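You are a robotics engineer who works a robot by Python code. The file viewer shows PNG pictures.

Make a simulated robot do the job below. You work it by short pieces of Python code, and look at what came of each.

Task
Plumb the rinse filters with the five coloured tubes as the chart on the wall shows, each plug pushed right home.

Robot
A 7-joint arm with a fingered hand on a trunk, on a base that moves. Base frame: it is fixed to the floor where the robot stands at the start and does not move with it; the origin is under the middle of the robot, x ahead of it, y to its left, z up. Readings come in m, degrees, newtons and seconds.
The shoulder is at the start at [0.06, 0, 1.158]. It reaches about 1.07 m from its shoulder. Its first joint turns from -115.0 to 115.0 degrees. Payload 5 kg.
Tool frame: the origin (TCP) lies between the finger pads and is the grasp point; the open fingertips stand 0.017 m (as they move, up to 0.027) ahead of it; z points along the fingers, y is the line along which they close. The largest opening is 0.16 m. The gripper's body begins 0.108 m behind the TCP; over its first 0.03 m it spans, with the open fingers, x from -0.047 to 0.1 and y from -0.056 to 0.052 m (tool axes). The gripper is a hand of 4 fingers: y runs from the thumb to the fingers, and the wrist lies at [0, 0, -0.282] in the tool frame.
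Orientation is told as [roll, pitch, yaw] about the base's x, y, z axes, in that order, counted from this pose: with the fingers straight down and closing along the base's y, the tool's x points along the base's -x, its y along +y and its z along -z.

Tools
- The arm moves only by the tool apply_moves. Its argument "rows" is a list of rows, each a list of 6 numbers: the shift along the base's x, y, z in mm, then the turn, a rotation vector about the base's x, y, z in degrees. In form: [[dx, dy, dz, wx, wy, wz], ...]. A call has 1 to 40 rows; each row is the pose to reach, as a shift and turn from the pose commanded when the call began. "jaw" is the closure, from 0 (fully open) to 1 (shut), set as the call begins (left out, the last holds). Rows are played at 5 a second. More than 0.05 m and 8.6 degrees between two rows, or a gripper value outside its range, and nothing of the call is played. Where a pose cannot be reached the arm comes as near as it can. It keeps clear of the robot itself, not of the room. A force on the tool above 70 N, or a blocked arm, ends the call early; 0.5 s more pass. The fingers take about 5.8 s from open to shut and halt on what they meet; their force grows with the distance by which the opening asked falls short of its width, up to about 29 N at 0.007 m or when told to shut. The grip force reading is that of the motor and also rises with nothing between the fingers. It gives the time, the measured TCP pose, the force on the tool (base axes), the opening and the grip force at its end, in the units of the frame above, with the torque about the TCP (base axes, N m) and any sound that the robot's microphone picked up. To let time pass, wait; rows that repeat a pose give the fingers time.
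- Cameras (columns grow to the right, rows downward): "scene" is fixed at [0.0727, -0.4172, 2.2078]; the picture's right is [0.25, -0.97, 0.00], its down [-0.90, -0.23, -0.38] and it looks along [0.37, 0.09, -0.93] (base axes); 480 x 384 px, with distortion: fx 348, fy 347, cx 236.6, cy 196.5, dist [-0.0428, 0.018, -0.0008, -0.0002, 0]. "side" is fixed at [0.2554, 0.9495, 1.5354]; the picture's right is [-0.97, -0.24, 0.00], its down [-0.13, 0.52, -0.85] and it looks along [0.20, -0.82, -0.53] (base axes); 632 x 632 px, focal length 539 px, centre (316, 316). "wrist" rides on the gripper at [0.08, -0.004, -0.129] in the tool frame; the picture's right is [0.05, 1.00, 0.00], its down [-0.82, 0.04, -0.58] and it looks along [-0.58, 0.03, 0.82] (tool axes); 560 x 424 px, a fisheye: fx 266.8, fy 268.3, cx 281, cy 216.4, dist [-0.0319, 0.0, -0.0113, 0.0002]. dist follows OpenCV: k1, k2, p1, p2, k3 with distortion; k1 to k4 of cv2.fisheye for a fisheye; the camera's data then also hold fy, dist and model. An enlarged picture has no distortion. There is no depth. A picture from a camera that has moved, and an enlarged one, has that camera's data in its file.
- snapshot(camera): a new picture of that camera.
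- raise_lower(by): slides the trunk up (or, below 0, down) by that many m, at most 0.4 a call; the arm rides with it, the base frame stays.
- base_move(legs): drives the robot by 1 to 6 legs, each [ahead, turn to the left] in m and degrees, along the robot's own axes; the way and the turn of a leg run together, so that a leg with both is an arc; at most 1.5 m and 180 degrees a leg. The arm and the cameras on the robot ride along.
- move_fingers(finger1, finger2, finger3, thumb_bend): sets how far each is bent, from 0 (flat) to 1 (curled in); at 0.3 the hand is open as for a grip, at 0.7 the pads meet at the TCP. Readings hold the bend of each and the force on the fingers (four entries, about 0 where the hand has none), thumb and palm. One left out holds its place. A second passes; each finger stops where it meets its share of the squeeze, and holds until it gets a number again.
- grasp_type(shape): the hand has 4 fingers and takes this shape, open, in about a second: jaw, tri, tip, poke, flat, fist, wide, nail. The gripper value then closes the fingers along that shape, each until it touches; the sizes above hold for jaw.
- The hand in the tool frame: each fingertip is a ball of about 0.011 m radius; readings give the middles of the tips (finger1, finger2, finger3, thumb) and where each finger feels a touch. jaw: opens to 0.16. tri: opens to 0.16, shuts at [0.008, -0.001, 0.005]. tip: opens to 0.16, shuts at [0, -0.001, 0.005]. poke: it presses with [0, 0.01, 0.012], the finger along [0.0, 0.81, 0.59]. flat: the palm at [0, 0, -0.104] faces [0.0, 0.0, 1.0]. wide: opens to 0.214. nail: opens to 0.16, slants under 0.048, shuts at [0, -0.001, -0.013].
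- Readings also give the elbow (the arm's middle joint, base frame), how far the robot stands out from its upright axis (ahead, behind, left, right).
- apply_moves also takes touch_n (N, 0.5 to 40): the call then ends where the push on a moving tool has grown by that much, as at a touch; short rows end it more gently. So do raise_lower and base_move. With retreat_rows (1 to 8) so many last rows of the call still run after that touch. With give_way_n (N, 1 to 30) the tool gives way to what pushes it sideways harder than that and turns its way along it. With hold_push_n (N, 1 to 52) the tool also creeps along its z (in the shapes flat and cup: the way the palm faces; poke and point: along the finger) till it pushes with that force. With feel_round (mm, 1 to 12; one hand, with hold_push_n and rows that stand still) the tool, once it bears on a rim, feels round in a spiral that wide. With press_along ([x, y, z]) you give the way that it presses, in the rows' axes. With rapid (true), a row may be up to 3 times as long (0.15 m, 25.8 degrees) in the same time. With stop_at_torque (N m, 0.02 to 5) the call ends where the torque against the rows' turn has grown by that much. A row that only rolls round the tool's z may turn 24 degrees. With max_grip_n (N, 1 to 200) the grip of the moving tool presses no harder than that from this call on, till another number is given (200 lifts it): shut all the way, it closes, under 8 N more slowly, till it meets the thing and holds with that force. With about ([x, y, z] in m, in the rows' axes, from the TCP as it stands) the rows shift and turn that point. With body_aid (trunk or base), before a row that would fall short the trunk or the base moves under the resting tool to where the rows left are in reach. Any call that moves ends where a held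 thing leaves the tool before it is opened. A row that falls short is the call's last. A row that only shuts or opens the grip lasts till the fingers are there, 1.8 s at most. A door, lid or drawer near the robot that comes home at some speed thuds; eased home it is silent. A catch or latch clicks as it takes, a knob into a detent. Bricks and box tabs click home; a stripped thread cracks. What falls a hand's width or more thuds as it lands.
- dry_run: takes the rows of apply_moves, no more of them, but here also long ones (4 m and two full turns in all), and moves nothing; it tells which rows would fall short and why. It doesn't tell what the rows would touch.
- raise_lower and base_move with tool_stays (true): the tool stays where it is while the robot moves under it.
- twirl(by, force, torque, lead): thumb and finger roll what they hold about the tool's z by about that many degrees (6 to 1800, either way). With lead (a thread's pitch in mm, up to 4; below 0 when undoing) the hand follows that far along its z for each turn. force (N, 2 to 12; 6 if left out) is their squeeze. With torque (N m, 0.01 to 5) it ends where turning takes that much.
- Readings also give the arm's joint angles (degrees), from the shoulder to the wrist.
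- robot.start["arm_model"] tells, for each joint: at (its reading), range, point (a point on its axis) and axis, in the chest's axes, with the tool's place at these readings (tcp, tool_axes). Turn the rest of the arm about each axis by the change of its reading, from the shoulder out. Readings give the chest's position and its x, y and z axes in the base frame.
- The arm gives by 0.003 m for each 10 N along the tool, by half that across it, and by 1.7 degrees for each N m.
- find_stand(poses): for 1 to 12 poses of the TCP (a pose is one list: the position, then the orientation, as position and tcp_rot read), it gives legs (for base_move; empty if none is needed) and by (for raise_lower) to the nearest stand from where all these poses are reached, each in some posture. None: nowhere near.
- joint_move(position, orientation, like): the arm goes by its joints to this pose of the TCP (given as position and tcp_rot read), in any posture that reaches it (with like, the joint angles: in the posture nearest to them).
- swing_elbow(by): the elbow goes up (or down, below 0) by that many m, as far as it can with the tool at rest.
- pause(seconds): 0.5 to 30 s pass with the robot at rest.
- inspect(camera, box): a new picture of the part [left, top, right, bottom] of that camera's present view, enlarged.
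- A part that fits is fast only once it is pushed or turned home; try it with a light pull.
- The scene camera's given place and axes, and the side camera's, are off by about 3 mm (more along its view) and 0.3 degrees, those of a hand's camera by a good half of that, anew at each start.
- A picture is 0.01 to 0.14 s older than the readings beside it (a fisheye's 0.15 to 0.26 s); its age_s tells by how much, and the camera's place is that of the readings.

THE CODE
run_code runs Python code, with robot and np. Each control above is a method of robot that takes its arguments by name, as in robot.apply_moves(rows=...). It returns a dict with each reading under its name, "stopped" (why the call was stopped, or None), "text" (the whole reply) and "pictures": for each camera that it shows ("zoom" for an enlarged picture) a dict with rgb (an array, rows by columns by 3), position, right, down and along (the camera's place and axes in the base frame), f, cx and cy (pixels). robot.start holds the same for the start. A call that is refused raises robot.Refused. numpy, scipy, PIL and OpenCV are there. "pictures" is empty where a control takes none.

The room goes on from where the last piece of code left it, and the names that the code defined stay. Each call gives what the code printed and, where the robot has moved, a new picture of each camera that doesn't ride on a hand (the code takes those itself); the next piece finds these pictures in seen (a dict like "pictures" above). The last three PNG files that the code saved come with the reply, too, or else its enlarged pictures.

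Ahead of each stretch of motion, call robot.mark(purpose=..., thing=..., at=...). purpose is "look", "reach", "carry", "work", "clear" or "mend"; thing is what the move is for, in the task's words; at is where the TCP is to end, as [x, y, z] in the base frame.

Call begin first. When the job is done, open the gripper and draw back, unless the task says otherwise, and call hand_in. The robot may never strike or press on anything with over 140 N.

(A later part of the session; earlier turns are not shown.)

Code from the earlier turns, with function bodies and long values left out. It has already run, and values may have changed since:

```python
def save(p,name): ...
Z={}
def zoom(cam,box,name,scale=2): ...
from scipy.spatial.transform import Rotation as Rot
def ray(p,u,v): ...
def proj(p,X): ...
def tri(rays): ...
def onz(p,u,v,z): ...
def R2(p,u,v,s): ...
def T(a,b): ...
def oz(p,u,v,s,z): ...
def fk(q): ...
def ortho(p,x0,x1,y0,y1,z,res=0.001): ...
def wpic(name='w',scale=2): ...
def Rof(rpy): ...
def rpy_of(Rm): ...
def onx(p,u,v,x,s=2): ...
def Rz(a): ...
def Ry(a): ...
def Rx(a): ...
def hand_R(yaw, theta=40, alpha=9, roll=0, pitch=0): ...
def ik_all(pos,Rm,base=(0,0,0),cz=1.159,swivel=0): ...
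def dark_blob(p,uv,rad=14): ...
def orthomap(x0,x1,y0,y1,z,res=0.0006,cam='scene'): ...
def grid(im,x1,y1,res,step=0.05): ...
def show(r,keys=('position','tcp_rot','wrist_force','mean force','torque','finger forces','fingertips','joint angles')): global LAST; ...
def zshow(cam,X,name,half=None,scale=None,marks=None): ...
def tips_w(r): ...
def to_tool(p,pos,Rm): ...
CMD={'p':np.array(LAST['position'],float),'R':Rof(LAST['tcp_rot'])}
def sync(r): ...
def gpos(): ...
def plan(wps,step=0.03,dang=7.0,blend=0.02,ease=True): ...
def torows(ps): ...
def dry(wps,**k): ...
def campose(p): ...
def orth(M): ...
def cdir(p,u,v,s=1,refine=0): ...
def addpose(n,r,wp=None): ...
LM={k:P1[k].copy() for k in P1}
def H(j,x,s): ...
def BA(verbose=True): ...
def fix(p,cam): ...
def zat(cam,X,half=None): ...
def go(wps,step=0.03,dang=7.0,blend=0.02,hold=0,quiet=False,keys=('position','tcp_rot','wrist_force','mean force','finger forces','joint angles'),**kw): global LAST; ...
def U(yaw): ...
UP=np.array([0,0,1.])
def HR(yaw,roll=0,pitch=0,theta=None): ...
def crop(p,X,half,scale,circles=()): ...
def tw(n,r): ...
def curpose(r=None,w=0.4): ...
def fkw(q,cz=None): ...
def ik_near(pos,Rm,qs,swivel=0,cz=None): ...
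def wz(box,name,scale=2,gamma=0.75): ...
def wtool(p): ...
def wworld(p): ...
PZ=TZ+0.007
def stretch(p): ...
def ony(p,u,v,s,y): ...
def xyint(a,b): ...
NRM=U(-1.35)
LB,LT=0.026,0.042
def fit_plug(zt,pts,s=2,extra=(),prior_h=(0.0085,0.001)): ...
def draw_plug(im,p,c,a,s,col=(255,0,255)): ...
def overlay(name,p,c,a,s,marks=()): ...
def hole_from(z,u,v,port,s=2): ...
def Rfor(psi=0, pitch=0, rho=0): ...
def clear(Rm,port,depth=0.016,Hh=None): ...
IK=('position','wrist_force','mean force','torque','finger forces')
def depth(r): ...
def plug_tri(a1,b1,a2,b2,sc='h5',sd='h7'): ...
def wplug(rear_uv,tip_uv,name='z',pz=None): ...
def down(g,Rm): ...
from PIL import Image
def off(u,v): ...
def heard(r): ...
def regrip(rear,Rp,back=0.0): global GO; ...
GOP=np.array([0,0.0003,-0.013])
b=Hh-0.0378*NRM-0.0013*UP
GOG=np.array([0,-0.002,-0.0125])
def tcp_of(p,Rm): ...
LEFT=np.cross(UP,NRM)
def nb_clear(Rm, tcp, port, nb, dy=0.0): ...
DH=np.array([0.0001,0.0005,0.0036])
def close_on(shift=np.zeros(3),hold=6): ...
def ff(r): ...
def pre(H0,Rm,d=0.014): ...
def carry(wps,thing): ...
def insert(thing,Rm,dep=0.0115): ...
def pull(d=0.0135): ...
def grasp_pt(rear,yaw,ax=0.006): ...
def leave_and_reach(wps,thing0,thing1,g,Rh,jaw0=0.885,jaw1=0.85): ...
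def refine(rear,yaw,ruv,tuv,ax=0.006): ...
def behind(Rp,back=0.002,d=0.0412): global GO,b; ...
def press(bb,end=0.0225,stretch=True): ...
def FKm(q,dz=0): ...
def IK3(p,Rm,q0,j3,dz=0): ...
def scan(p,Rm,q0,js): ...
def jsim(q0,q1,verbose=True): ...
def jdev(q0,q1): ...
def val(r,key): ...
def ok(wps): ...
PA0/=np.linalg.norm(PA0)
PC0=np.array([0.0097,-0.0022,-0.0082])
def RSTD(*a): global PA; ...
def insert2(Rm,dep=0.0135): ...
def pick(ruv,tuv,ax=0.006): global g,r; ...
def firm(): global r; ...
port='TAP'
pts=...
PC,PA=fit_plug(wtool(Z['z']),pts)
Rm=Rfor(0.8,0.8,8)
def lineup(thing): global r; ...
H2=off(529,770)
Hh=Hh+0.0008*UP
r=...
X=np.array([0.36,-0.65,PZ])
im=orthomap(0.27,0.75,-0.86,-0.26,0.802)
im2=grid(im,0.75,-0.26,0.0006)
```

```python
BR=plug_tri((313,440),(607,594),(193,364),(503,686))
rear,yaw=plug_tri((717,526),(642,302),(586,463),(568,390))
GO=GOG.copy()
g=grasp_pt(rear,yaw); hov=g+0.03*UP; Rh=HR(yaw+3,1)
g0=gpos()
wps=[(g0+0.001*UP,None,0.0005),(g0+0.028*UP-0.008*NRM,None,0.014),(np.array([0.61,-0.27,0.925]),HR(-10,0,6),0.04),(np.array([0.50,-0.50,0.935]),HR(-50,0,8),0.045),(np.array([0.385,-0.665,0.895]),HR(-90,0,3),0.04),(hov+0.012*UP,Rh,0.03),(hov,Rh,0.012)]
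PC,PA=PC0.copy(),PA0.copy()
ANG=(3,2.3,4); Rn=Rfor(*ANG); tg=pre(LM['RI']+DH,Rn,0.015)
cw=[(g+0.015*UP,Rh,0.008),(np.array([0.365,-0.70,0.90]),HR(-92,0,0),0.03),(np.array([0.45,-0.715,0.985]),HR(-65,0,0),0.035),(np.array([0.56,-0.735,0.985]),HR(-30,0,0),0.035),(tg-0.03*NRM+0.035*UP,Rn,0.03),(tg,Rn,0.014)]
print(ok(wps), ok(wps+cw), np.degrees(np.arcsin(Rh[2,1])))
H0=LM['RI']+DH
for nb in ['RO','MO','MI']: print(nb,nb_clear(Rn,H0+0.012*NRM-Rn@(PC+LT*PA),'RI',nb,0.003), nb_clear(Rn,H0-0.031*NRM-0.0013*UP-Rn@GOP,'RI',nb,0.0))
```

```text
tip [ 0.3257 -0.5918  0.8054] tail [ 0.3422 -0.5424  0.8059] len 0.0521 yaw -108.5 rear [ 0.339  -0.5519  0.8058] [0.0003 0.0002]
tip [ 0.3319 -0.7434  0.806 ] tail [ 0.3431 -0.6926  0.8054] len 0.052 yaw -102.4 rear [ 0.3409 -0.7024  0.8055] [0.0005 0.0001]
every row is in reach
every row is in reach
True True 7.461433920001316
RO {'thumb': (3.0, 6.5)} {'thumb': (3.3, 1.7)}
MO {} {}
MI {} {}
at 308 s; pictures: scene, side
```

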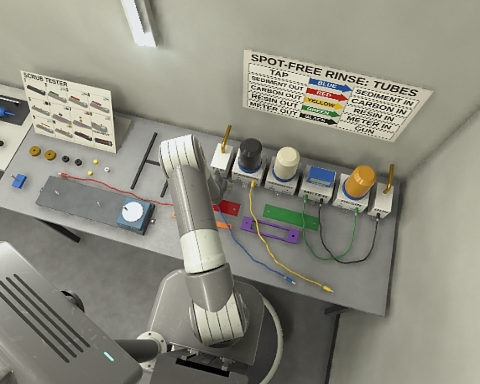

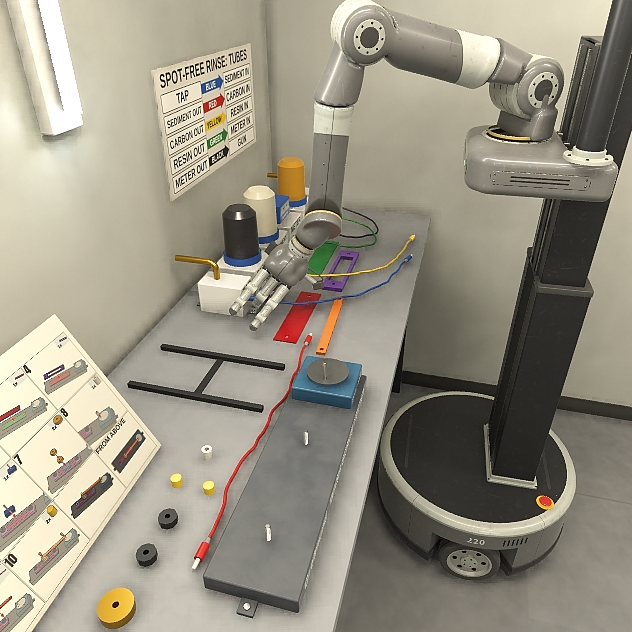

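```python
r=leave_and_reach(wps,"blue tube in TAP","yellow tube's right plug",g,Rh,jaw0=0.85)
zshow('side',LM['TAP'],'h6',half=22); zshow('side',np.array([0.41,-0.70,0.83]),'h7',half=40)
```

```text
t 310.0 STOP: None position [0.6721, -0.169, 0.8575] | wrist_force [-0.2, 0.2, -0.4] | torque [-0.01, -0.02, 0.0] | finger forces [0.0, 0.0, 0.0, 0.0, 0.1, 0.0]
   EXTRA {"joints allow a turn about the tool's z of": [270.0, -190.0], 'stops so far': 1}
   track err mm [ 1.5 -0.2  0.3] deg [ 0.1  0.1 -0. ]
t 314.4 STOP: None position [0.3413, -0.7148, 0.8366] | wrist_force [0.0, -0.2, 0.3] | torque [-0.01, -0.01, -0.03] | width 0.0238 | gripper_force 0.1 | bend [0.02, 0.7, 0.01, 0.54] | finger forces [0.1, 0.0, 0.1, 0.0, 0.0, 0.0] | fingertips [[0.0295, 0.1238, -0.0132], [0.0, 0.0225, -0.0121], [-0.03, 0.1251, -0.015], [-0.0002, -0.0251, -0.0141]] | joint angles [17.2, 72.4, -19.4, 131.3, 35.1, -48.6, -18.7] | elbow [0.4751, -0.4795, 1.4203]
   EXTRA {"joints allow a turn about the tool's z of": [270.0, -170.0], 'stops so far': 1}
   track err mm [ 1.9  0.5 -0.2] deg [-0.1 -0.2 -0. ]
at 314 s; pictures: scene, side, z.png, h6.png, h7.png
```

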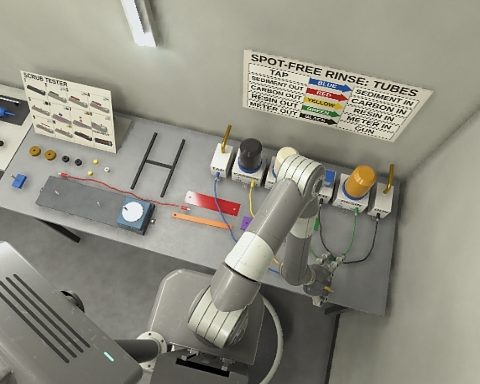

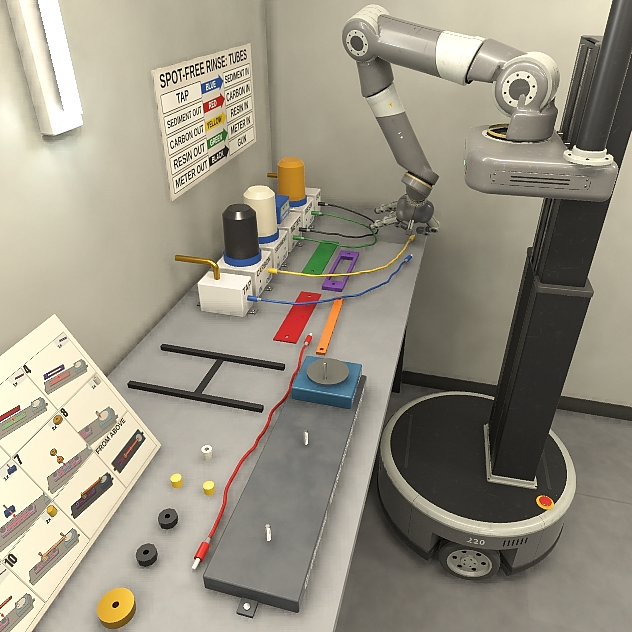

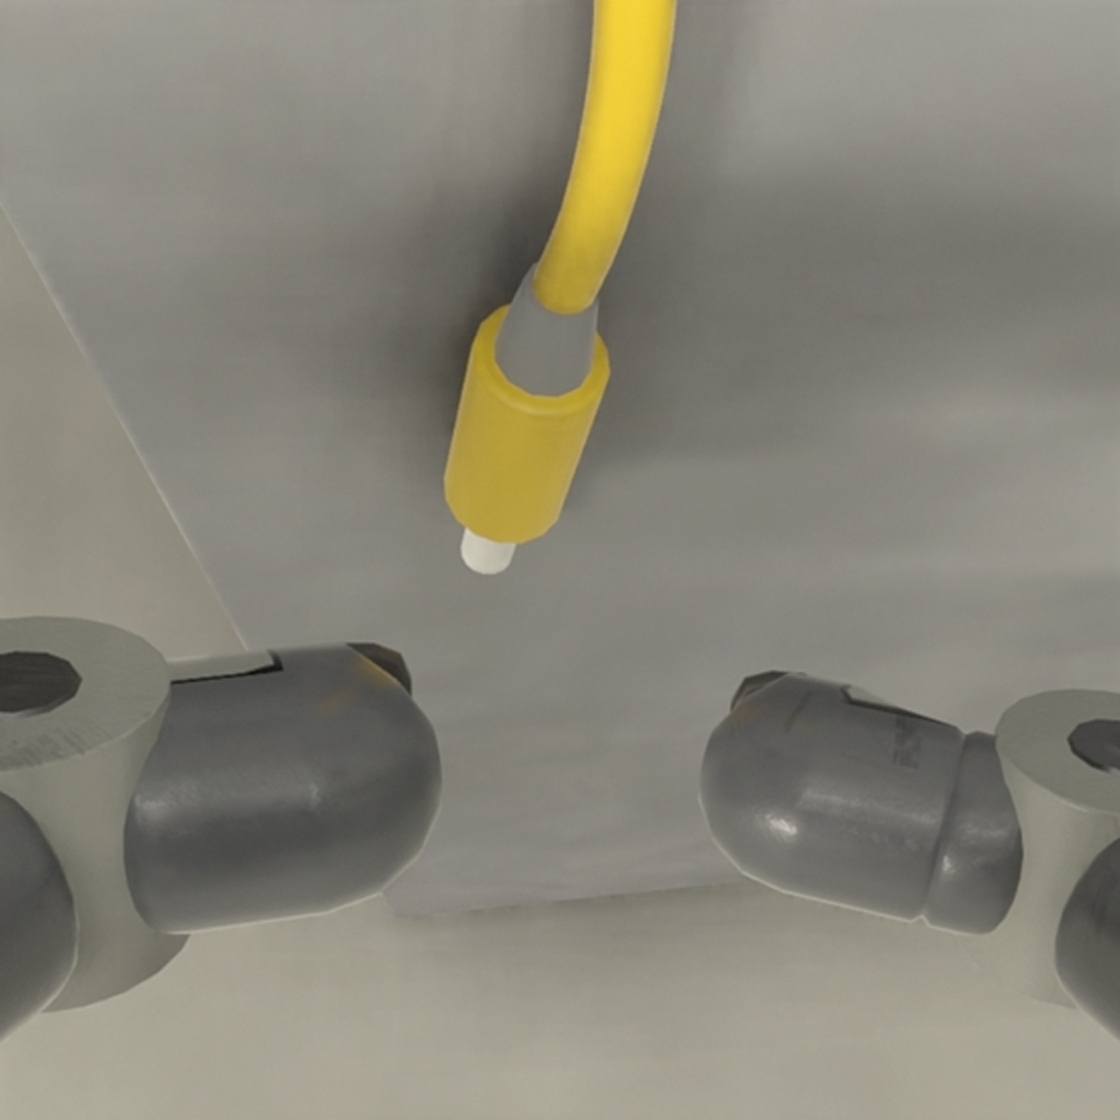

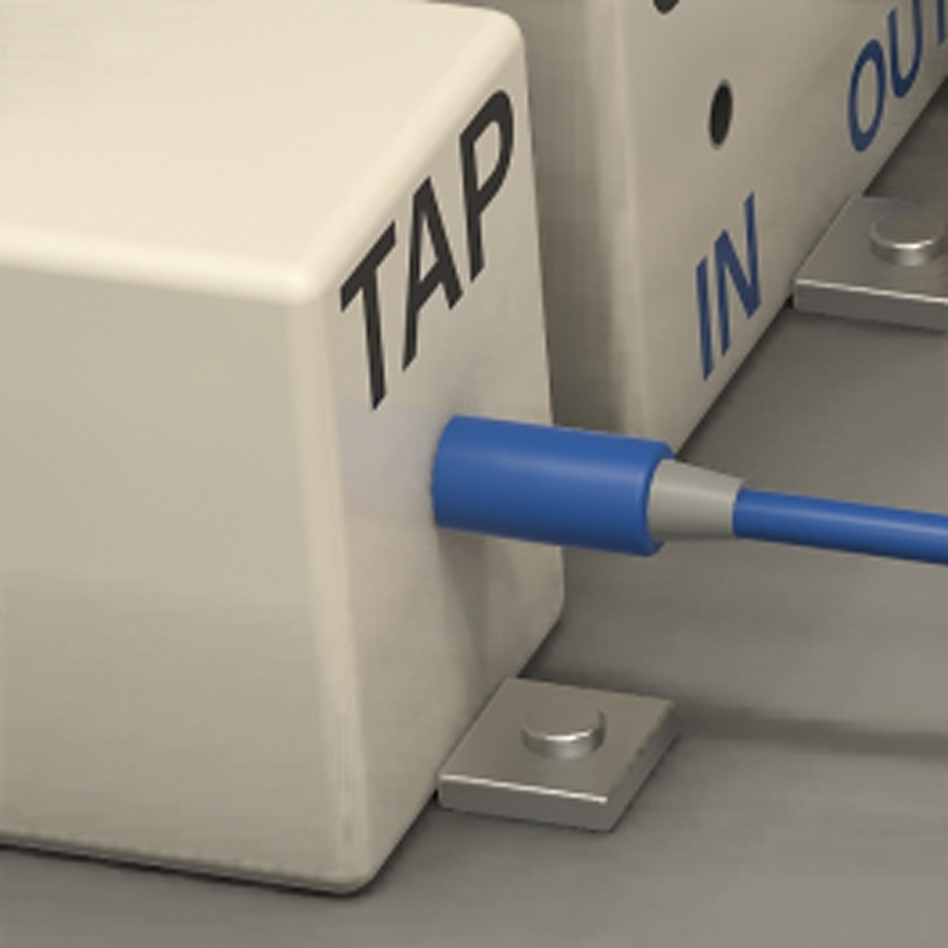

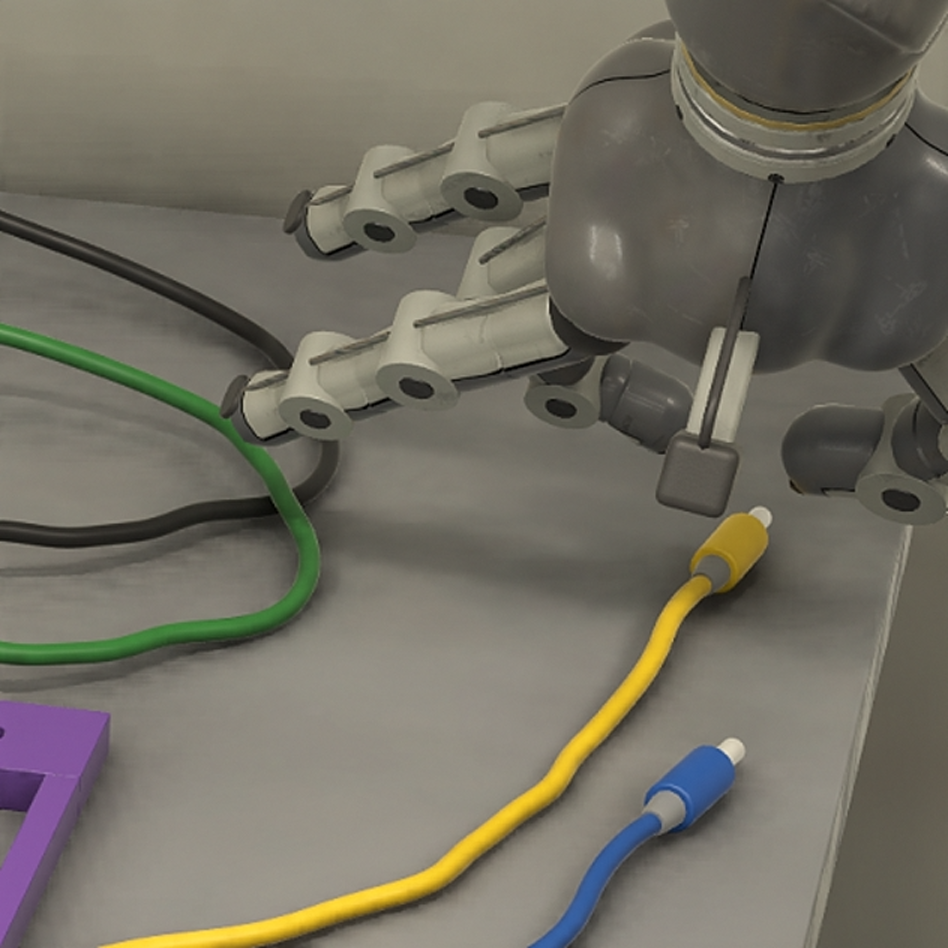

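```python
pick((541,360),(487,550),ax=0.006)
zshow('side',np.array([0.41,-0.70,0.83]),'h7',half=40)
```

```text
wrist rear [ 0.3401 -0.6997  0.806 ] yaw -103.0 len 0.0387
wrist - tri: along, left mm -2.421503684805088 -1.3643758870488814
[ 0.3358 -0.7062  0.8165] [ 0.3375 -0.7074  0.8464]
t 317.0 STOP: stopped in row 11: the force on the tool changed by as much as was asked; the commanded pose now lies on the row's line, as far along as the tool got wrist_force [0.3, 0.2, 1.0] | finger forces [0.0, 0.1, 0.0, 0.0, 1.1, 0.0]
   EXTRA {'touch': [None, None, None, [0.0078, -0.0264, -0.0028]], "joints allow a turn about the tool's z of": [270.0, -160.0], 'stops so far': 1, 'stopped in row 11': "the force on the tool changed by as much as was asked; the commanded pose now lies on the row's line, as far along as the tool got"}
   track err mm [0. 0. 0.] deg [0. 0. 0.]
pinch at [ 0.3356 -0.7065  0.8162]
t 318.9 STOP: None position [0.3417, -0.7129, 0.8065] | wrist_force [0.4, 1.3, 4.4] | mean force [-0.08, 0.15, 2.31] | torque [0.03, -0.4, 0.09] | width 0.0035 | gripper_force 28.7 | bend [0.1, 0.74, 0.18, 0.59] | finger forces [0.4, 24.3, 0.0, 0.0, 24.9, 0.0] | fingertips [[0.0303, 0.1147, -0.0071], [-0.0008, 0.012, -0.0111], [-0.03, 0.1058, -0.0011], [0.0004, -0.0172, -0.0121]]
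   EXTRA {'touch': [[0.0355, 0.1143, 0.0014], [0.0014, 0.005, -0.003], None, [-0.0004, -0.0094, -0.0023]], "joints allow a turn about the tool's z of": [270.0, -160.0], 'stops so far': 1}
   track err mm [3.4 1.3 1. ] deg [ 0.1 -0.6  0.1]
at 319 s; pictures: scene, side, z.png, h7.png
```

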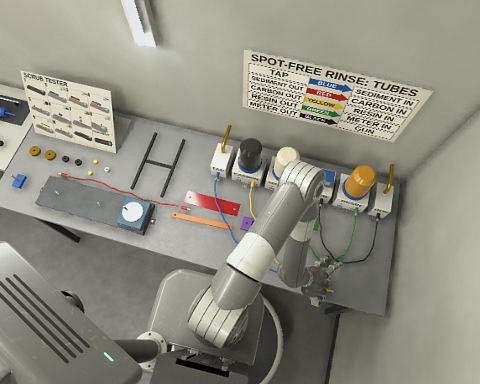

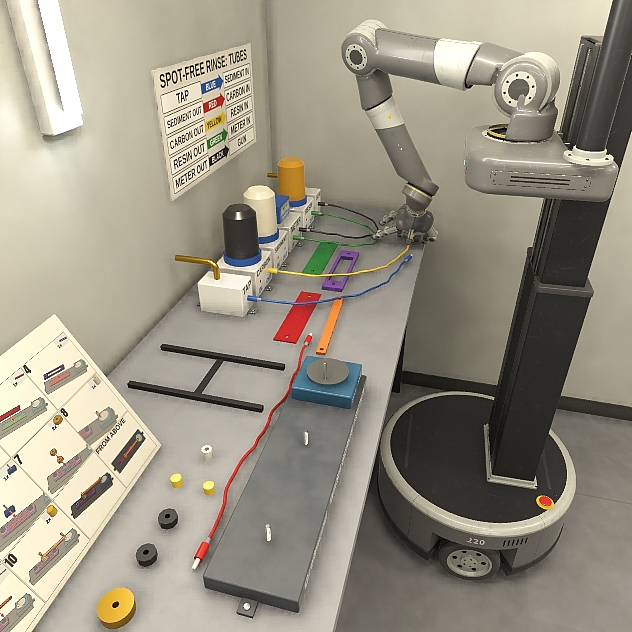

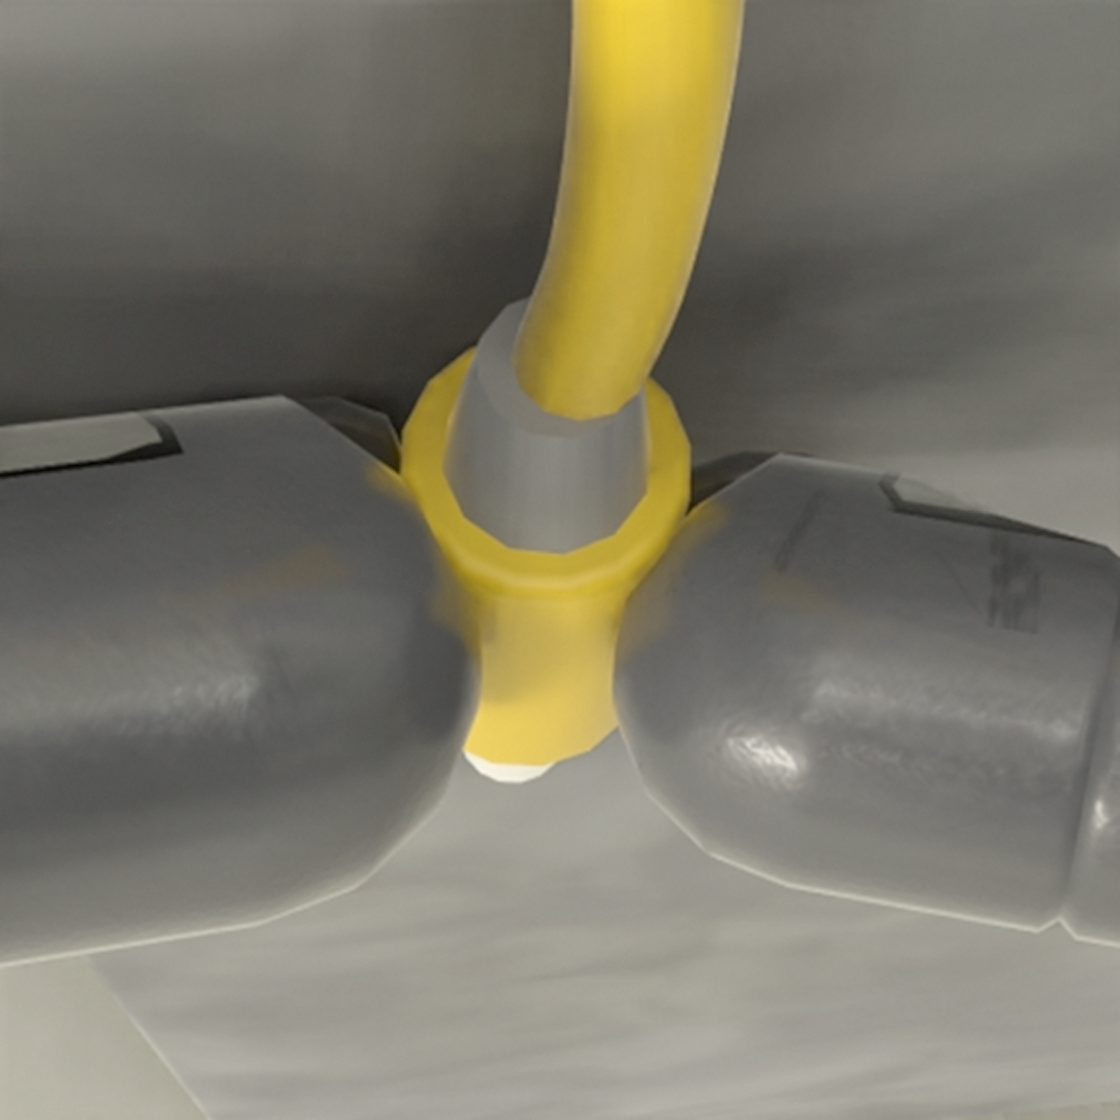

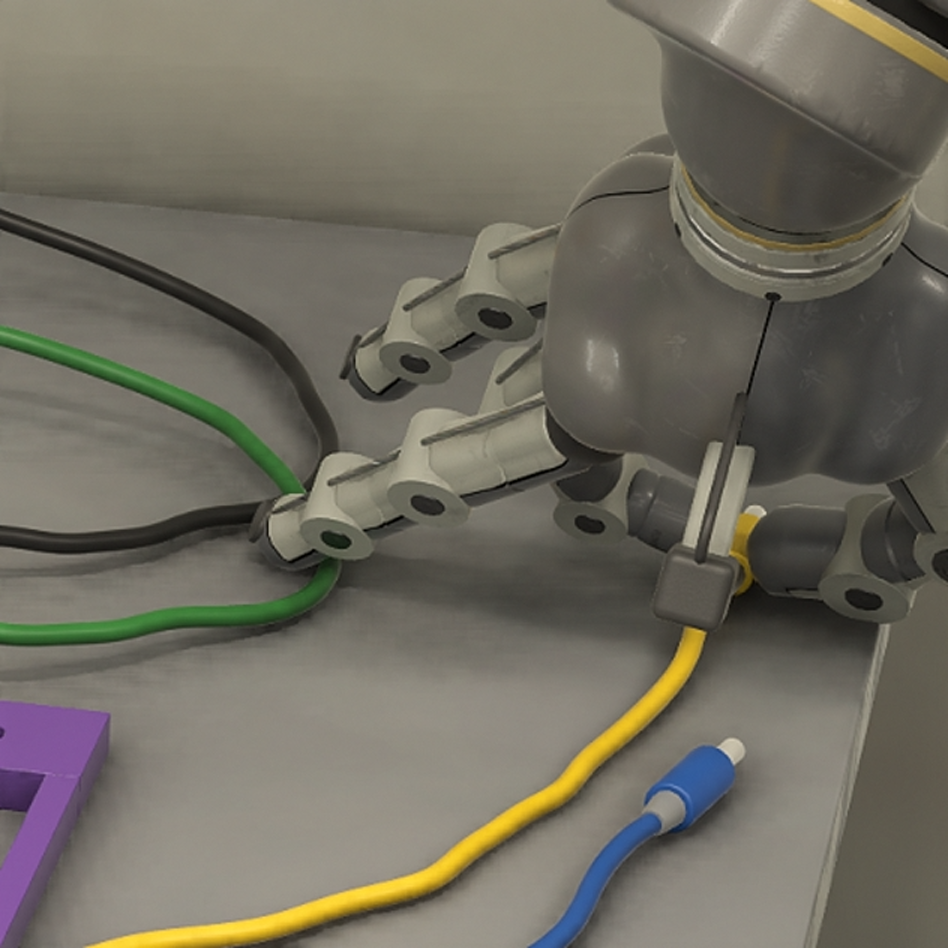

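```python
port='RI'; H0=LM[port]+DH; ANG=(3,2.3,2.5); Rm=Rfor(*ANG); tgt=pre(H0,Rm,0.013)
cw[0]=(gpos()+0.015*UP,None,0.008); cw[-2]=(tgt-0.03*NRM+0.035*UP,Rm,0.03); cw[-1]=(tgt,Rm,0.014)
if ok(cw) and ff(r)[1]>=15:
    r=carry(cw,"yellow tube's right plug to RESIN IN")
```

```text
every row is in reach
t 319.8 STOP: None wrist_force [1.3, 0.4, 4.0] | bend [0.02, 0.74, 0.0, 0.59] | finger forces [0.1, 26.4, 0.0, 0.0, 25.5, 0.0] | fingertips [[0.0303, 0.1237, -0.0143], [-0.0002, 0.0125, -0.0114], [-0.0294, 0.1255, -0.0163], [0.0004, -0.0172, -0.0121]]
   EXTRA {'touch': [None, [0.0014, 0.0052, -0.0025], None, [-0.0007, -0.0089, -0.0018]], 'stops so far': 1}
t 324.9 STOP: None position [0.6531, -0.7099, 0.8373] | wrist_force [-0.2, 0.3, 0.4] | torque [-0.02, -0.01, -0.02] | width 0.1291 | gripper_force 24.0 | bend [0.02, 0.74, 0.0, 0.59] | finger forces [0.0, 24.1, 0.0, 0.1, 24.0, 0.0] | fingertips [[0.0303, 0.1237, -0.0143], [-0.0002, 0.0125, -0.0114], [-0.0294, 0.1255, -0.0163], [0.0004, -0.0172, -0.0121]] | joint angles [30.7, 72.5, -18.4, 93.8, -53.9, -49.4, -38.0]
   EXTRA {'touch': [None, [0.0014, 0.0041, -0.0016], None, [0.0002, -0.0091, -0.0021]], "joints allow a turn about the tool's z of": [360.0, -190.0], 'stops so far': 1}
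   track err mm [ 1.  1. -1.] deg [ 0.1 -0.1 -0.2]
at 326 s; pictures: scene, side, z.png, w.png
```

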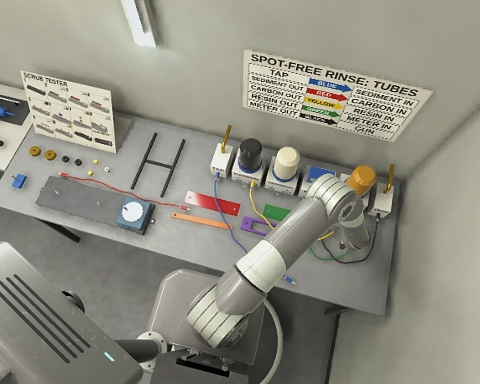

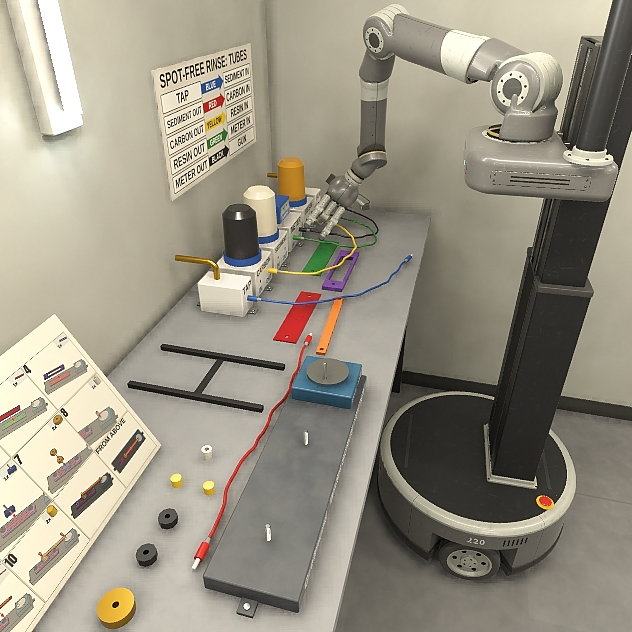

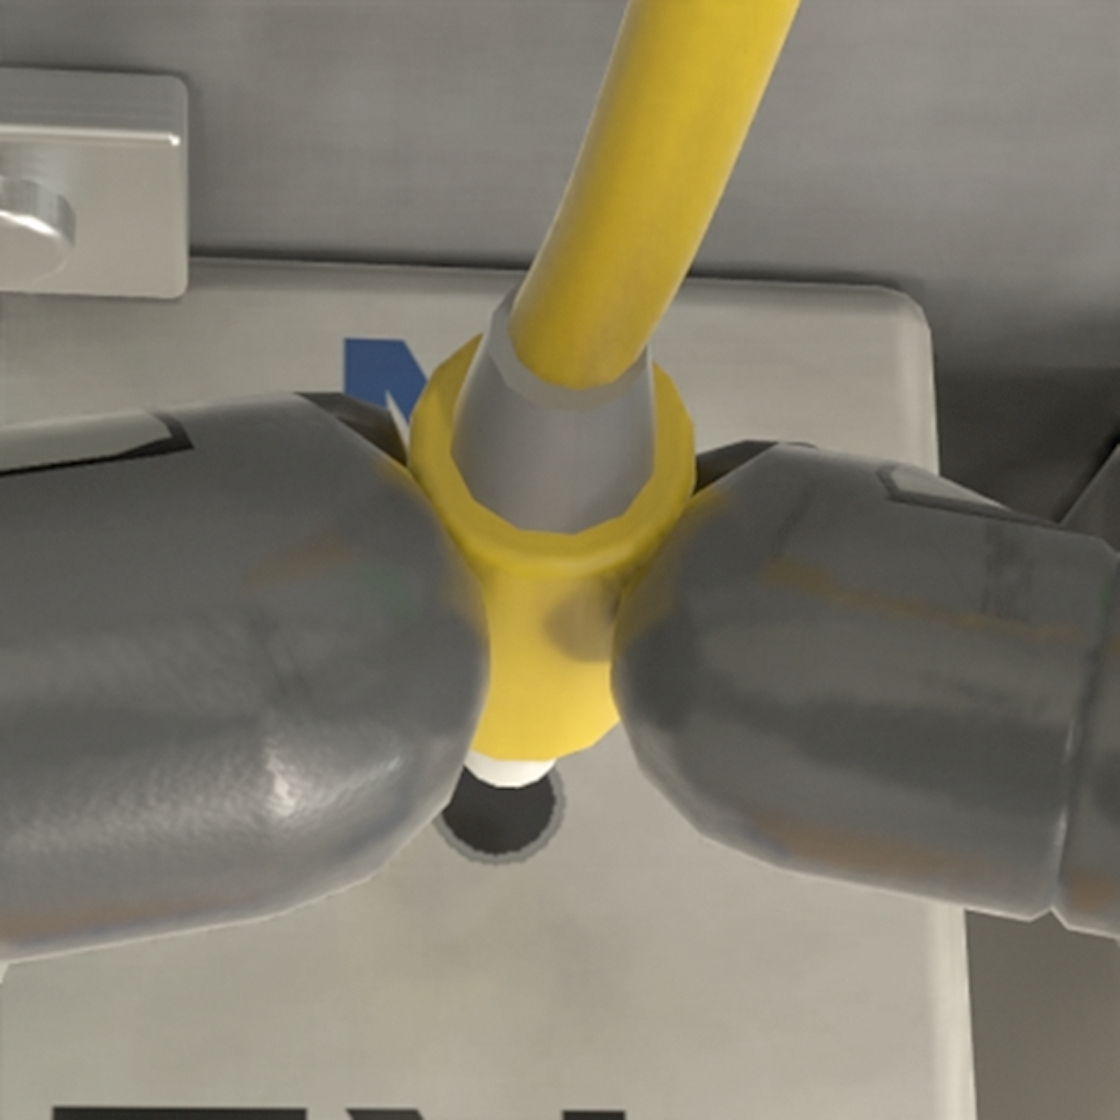

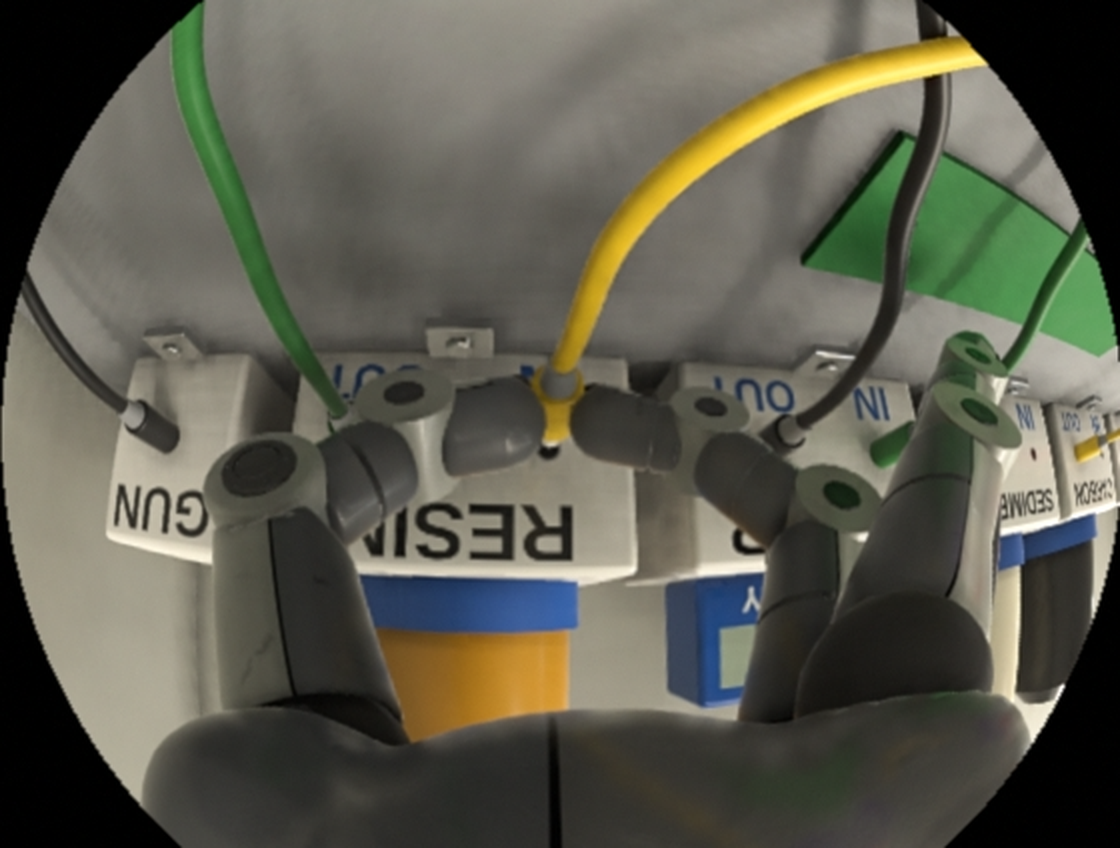

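```python
pts={'rear':[(408,450),(412,412),(436,368),(478,335),(655,362),(678,392),(693,432),(694,480),(555,575),(505,568),(610,561)],'front':[(472,748),(500,757),(548,759),(590,746),(618,722)],'pin':[(464,765),(480,781),(508,788),(536,782),(553,765)]}
PC,PA=fit_plug(wtool(Z['z']),pts)
GO=PC+LT*PA
Hh=off(499,800)
print(PC,PA,Hh-LM[port]); Rm=Rfor(*ANG); print(np.degrees(Rot.from_matrix(Rm@CMD['R'].T).as_rotvec()))
clear(Rm,port,0.011)
for nb in ['RO','MO','MI']: print(nb,nb_clear(Rm,Hh+0.012*NRM-Rm@GO,port,nb,0.003))
```

```text
plug rear fwd,left,up mm / yaw,pitch [-4.6  0.4 -9.6 -1.6  3.1] +- [0.6 0.1 0.2 0.1 0.2] rms 0.68
H2 [ 0.6944 -0.7122  0.8401] hole - tip: fwd,left,up mm [11.3485  0.6288 -0.0549]
[ 0.0093 -0.0026 -0.0068] [-0.8397 -0.0277  0.5424] [0.     0.0013 0.0029]
[-0.0544  1.0058 -0.0887]
f3nail gap 7.5 y -0.574 z 0.874 | f3tip gap 4.2 y -0.585 z 0.872 | f3dip gap 10.7 y -0.604 z 0.883 | thumb gap 13.6 y -0.730 z 0.847 | thnail gap 14.3 y -0.721 z 0.842 | f2nail gap 16.3 y -0.706 z 0.842 | thdip gap 14.2 y -0.752 z 0.850 | thpip gap 29.5 y -0.782 z 0.877 | block gap 27.7 y -0.716 z 0.963 | wrist gap 181.1 y -0.729 z 1.067
RO {'thumb': (5.3, 8.7)}
MO {}
MI {}
at 326 s; pictures: none, as the robot has not moved
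```

```python
Rm=Rfor(2.7,2.5,2.5)
r=insert("push yellow tube's plug home in RESIN IN",Rm,dep=0.0145)
if depth(r)>7.5:
    r=behind(Rfor(2.7,2.5,1.5),back=0.0025 if not r['stopped'] else 0.0006)
wz([230,165,330,241],'z')
```

```text
t 329.7 STOP: None position [0.6749, -0.7117, 0.839] | wrist_force [-4.8, 2.3, -1.3] | torque [0.03, 0.04, 0.03] | finger forces [0.0, 26.4, 0.1, 0.1, 24.5, 0.1]
   EXTRA {'touch': [None, [0.0001, 0.0054, -0.0023], None, [0.0009, -0.0088, -0.0022]], "joints allow a turn about the tool's z of": [360.0, -190.0], 'stops so far': 1}
   track err mm [-3.4 -1.4  0.7] deg [-0.1  0.1  0. ]
depth 11.1
t 332.8 STOP: None position [0.6608, -0.712, 0.8273] | wrist_force [-0.4, -0.7, 0.2] | torque [0.0, 0.0, 0.01] | finger forces [0.0, 0.0, 0.0, 0.0, 0.0, 0.0] | bend [0.02, 0.71, 0.01, 0.56]
   EXTRA {"joints allow a turn about the tool's z of": [360.0, -190.0], 'stops so far': 1}
   track err mm [ 0.  -0.5 -0.4] deg [-0.  -0.3  0.3]
at 333 s; pictures: scene, side, z.png
```

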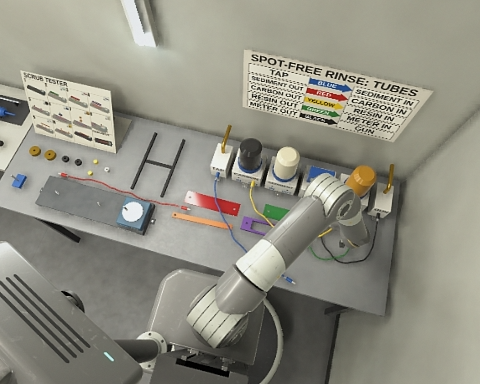

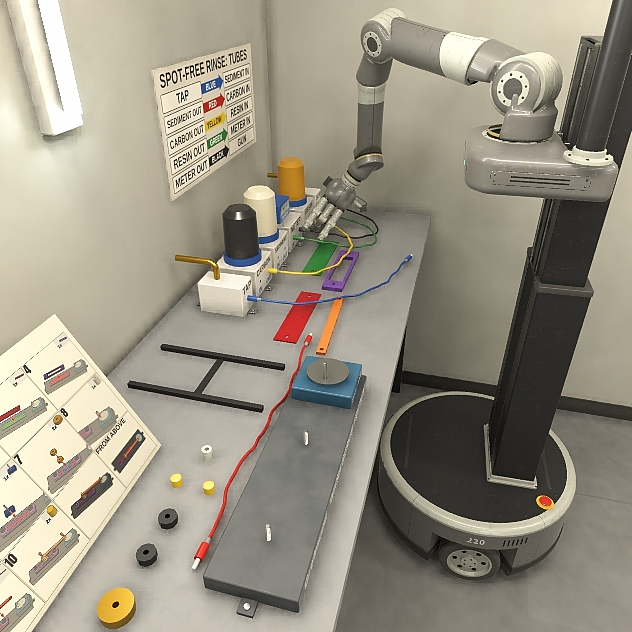

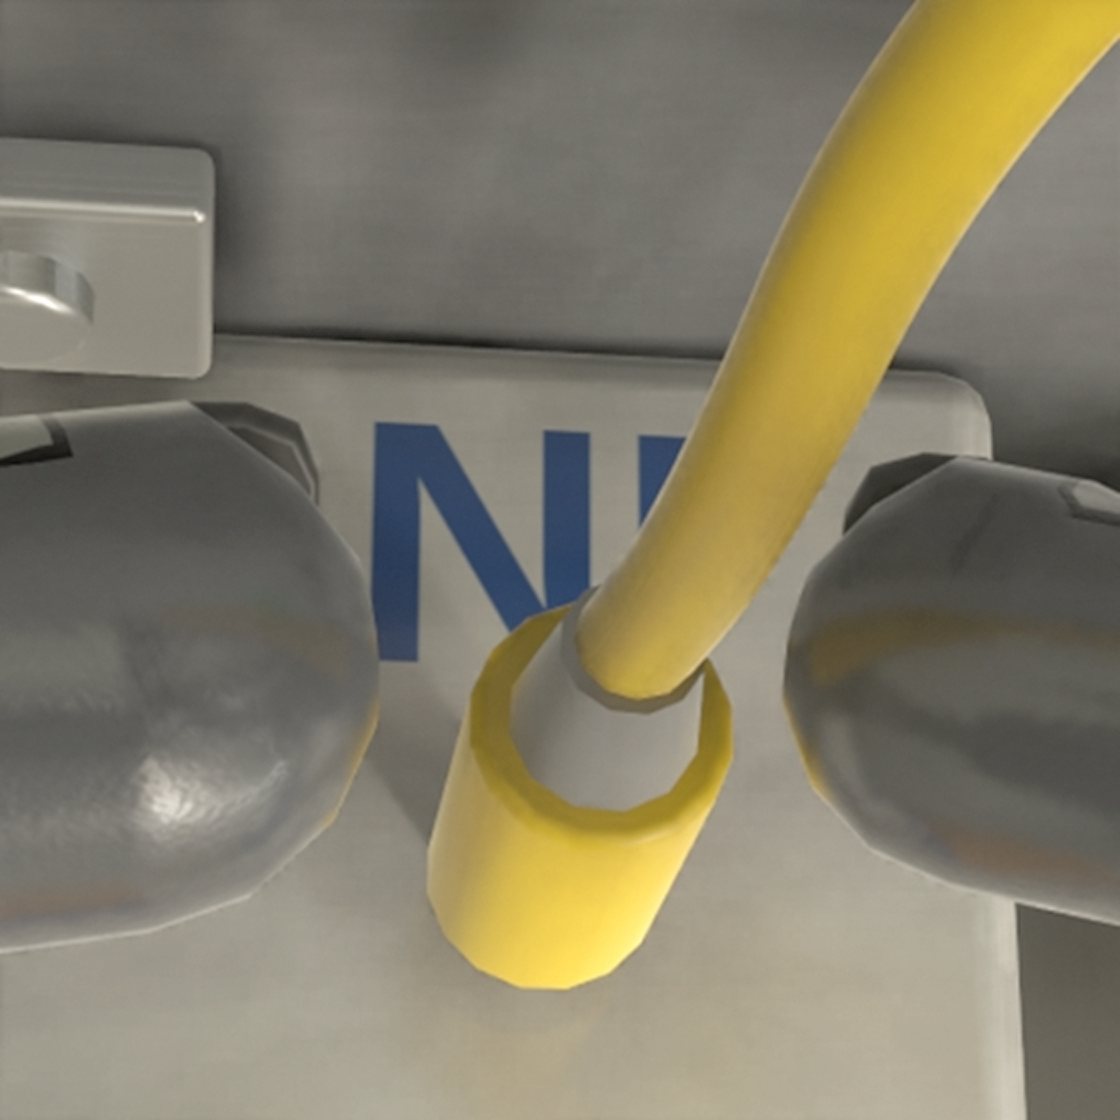

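```python
r=press(b+0.0003*UP+0.001*NRM)
if heard(r): r=pull()
wz([230,165,330,241],'z')
X=np.array([0.335,-0.565,PZ]); zshow('scene',X,'h5'); zshow('side',X,'h7',half=30)
```

```text
t 333.7 STOP: None position [0.6628, -0.7113, 0.8289] | wrist_force [0.9, 0.7, 0.9] | torque [0.02, 0.02, -0.01] | finger forces [0.0, 4.0, 0.0, 0.0, 3.2, 0.1] | bend [0.04, 0.74, 0.02, 0.59] | fingertips [[0.03, 0.1208, -0.0101], [0.0003, 0.0121, -0.0127], [-0.0303, 0.1243, -0.0134], [-0.0006, -0.0176, -0.0154]]
   EXTRA {'touch': [None, [-0.0049, 0.0042, -0.0063], None, [-0.0058, -0.0069, -0.0051]], "joints allow a turn about the tool's z of": [360.0, -190.0], 'stops so far': 1}
   track err mm [0.8 0.2 0.9] deg [-0.  -0.2  0.1]
t 334.9 STOP: None wrist_force [-0.3, -0.3, -0.7] | bend [0.01, 0.74, 0.0, 0.87] | finger forces [0.0, 11.9, 0.1, 0.0, 11.4, 0.0] | fingertips [[0.0304, 0.1236, -0.0139], [0.0006, 0.0117, -0.0138], [-0.0297, 0.1262, -0.016], [0.0, -0.0152, -0.0146]]
   EXTRA {'touch': [None, [-0.0046, 0.0028, -0.0061], None, [-0.0057, -0.0065, -0.0075]], 'stops so far': 1}
t 337.1 STOP: None position [0.6661, -0.7136, 0.8274] | wrist_force [-24.0, 3.3, 0.4] | torque [-0.03, -0.13, -0.05] | finger forces [0.0, 22.9, 0.1, 0.0, 17.3, 0.1] | bend [0.0, 0.74, 0.0, 0.88] | fingertips [[0.0304, 0.1255, -0.0155], [-0.0004, 0.0122, -0.0138], [-0.0297, 0.1262, -0.016], [0.0008, -0.0141, -0.0154]]
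   EXTRA {'touch': [None, [-0.0039, 0.0043, -0.0087], None, [-0.0048, -0.005, -0.0091]], "joints allow a turn about the tool's z of": [360.0, -190.0], 'stops so far': 1}
   track err mm [-13.3  -1.7  -1.1] deg [-0.1  0.3 -0.2]
HEARD []
at 337 s; pictures: scene, side, z.png, h5.png, h7.png
```

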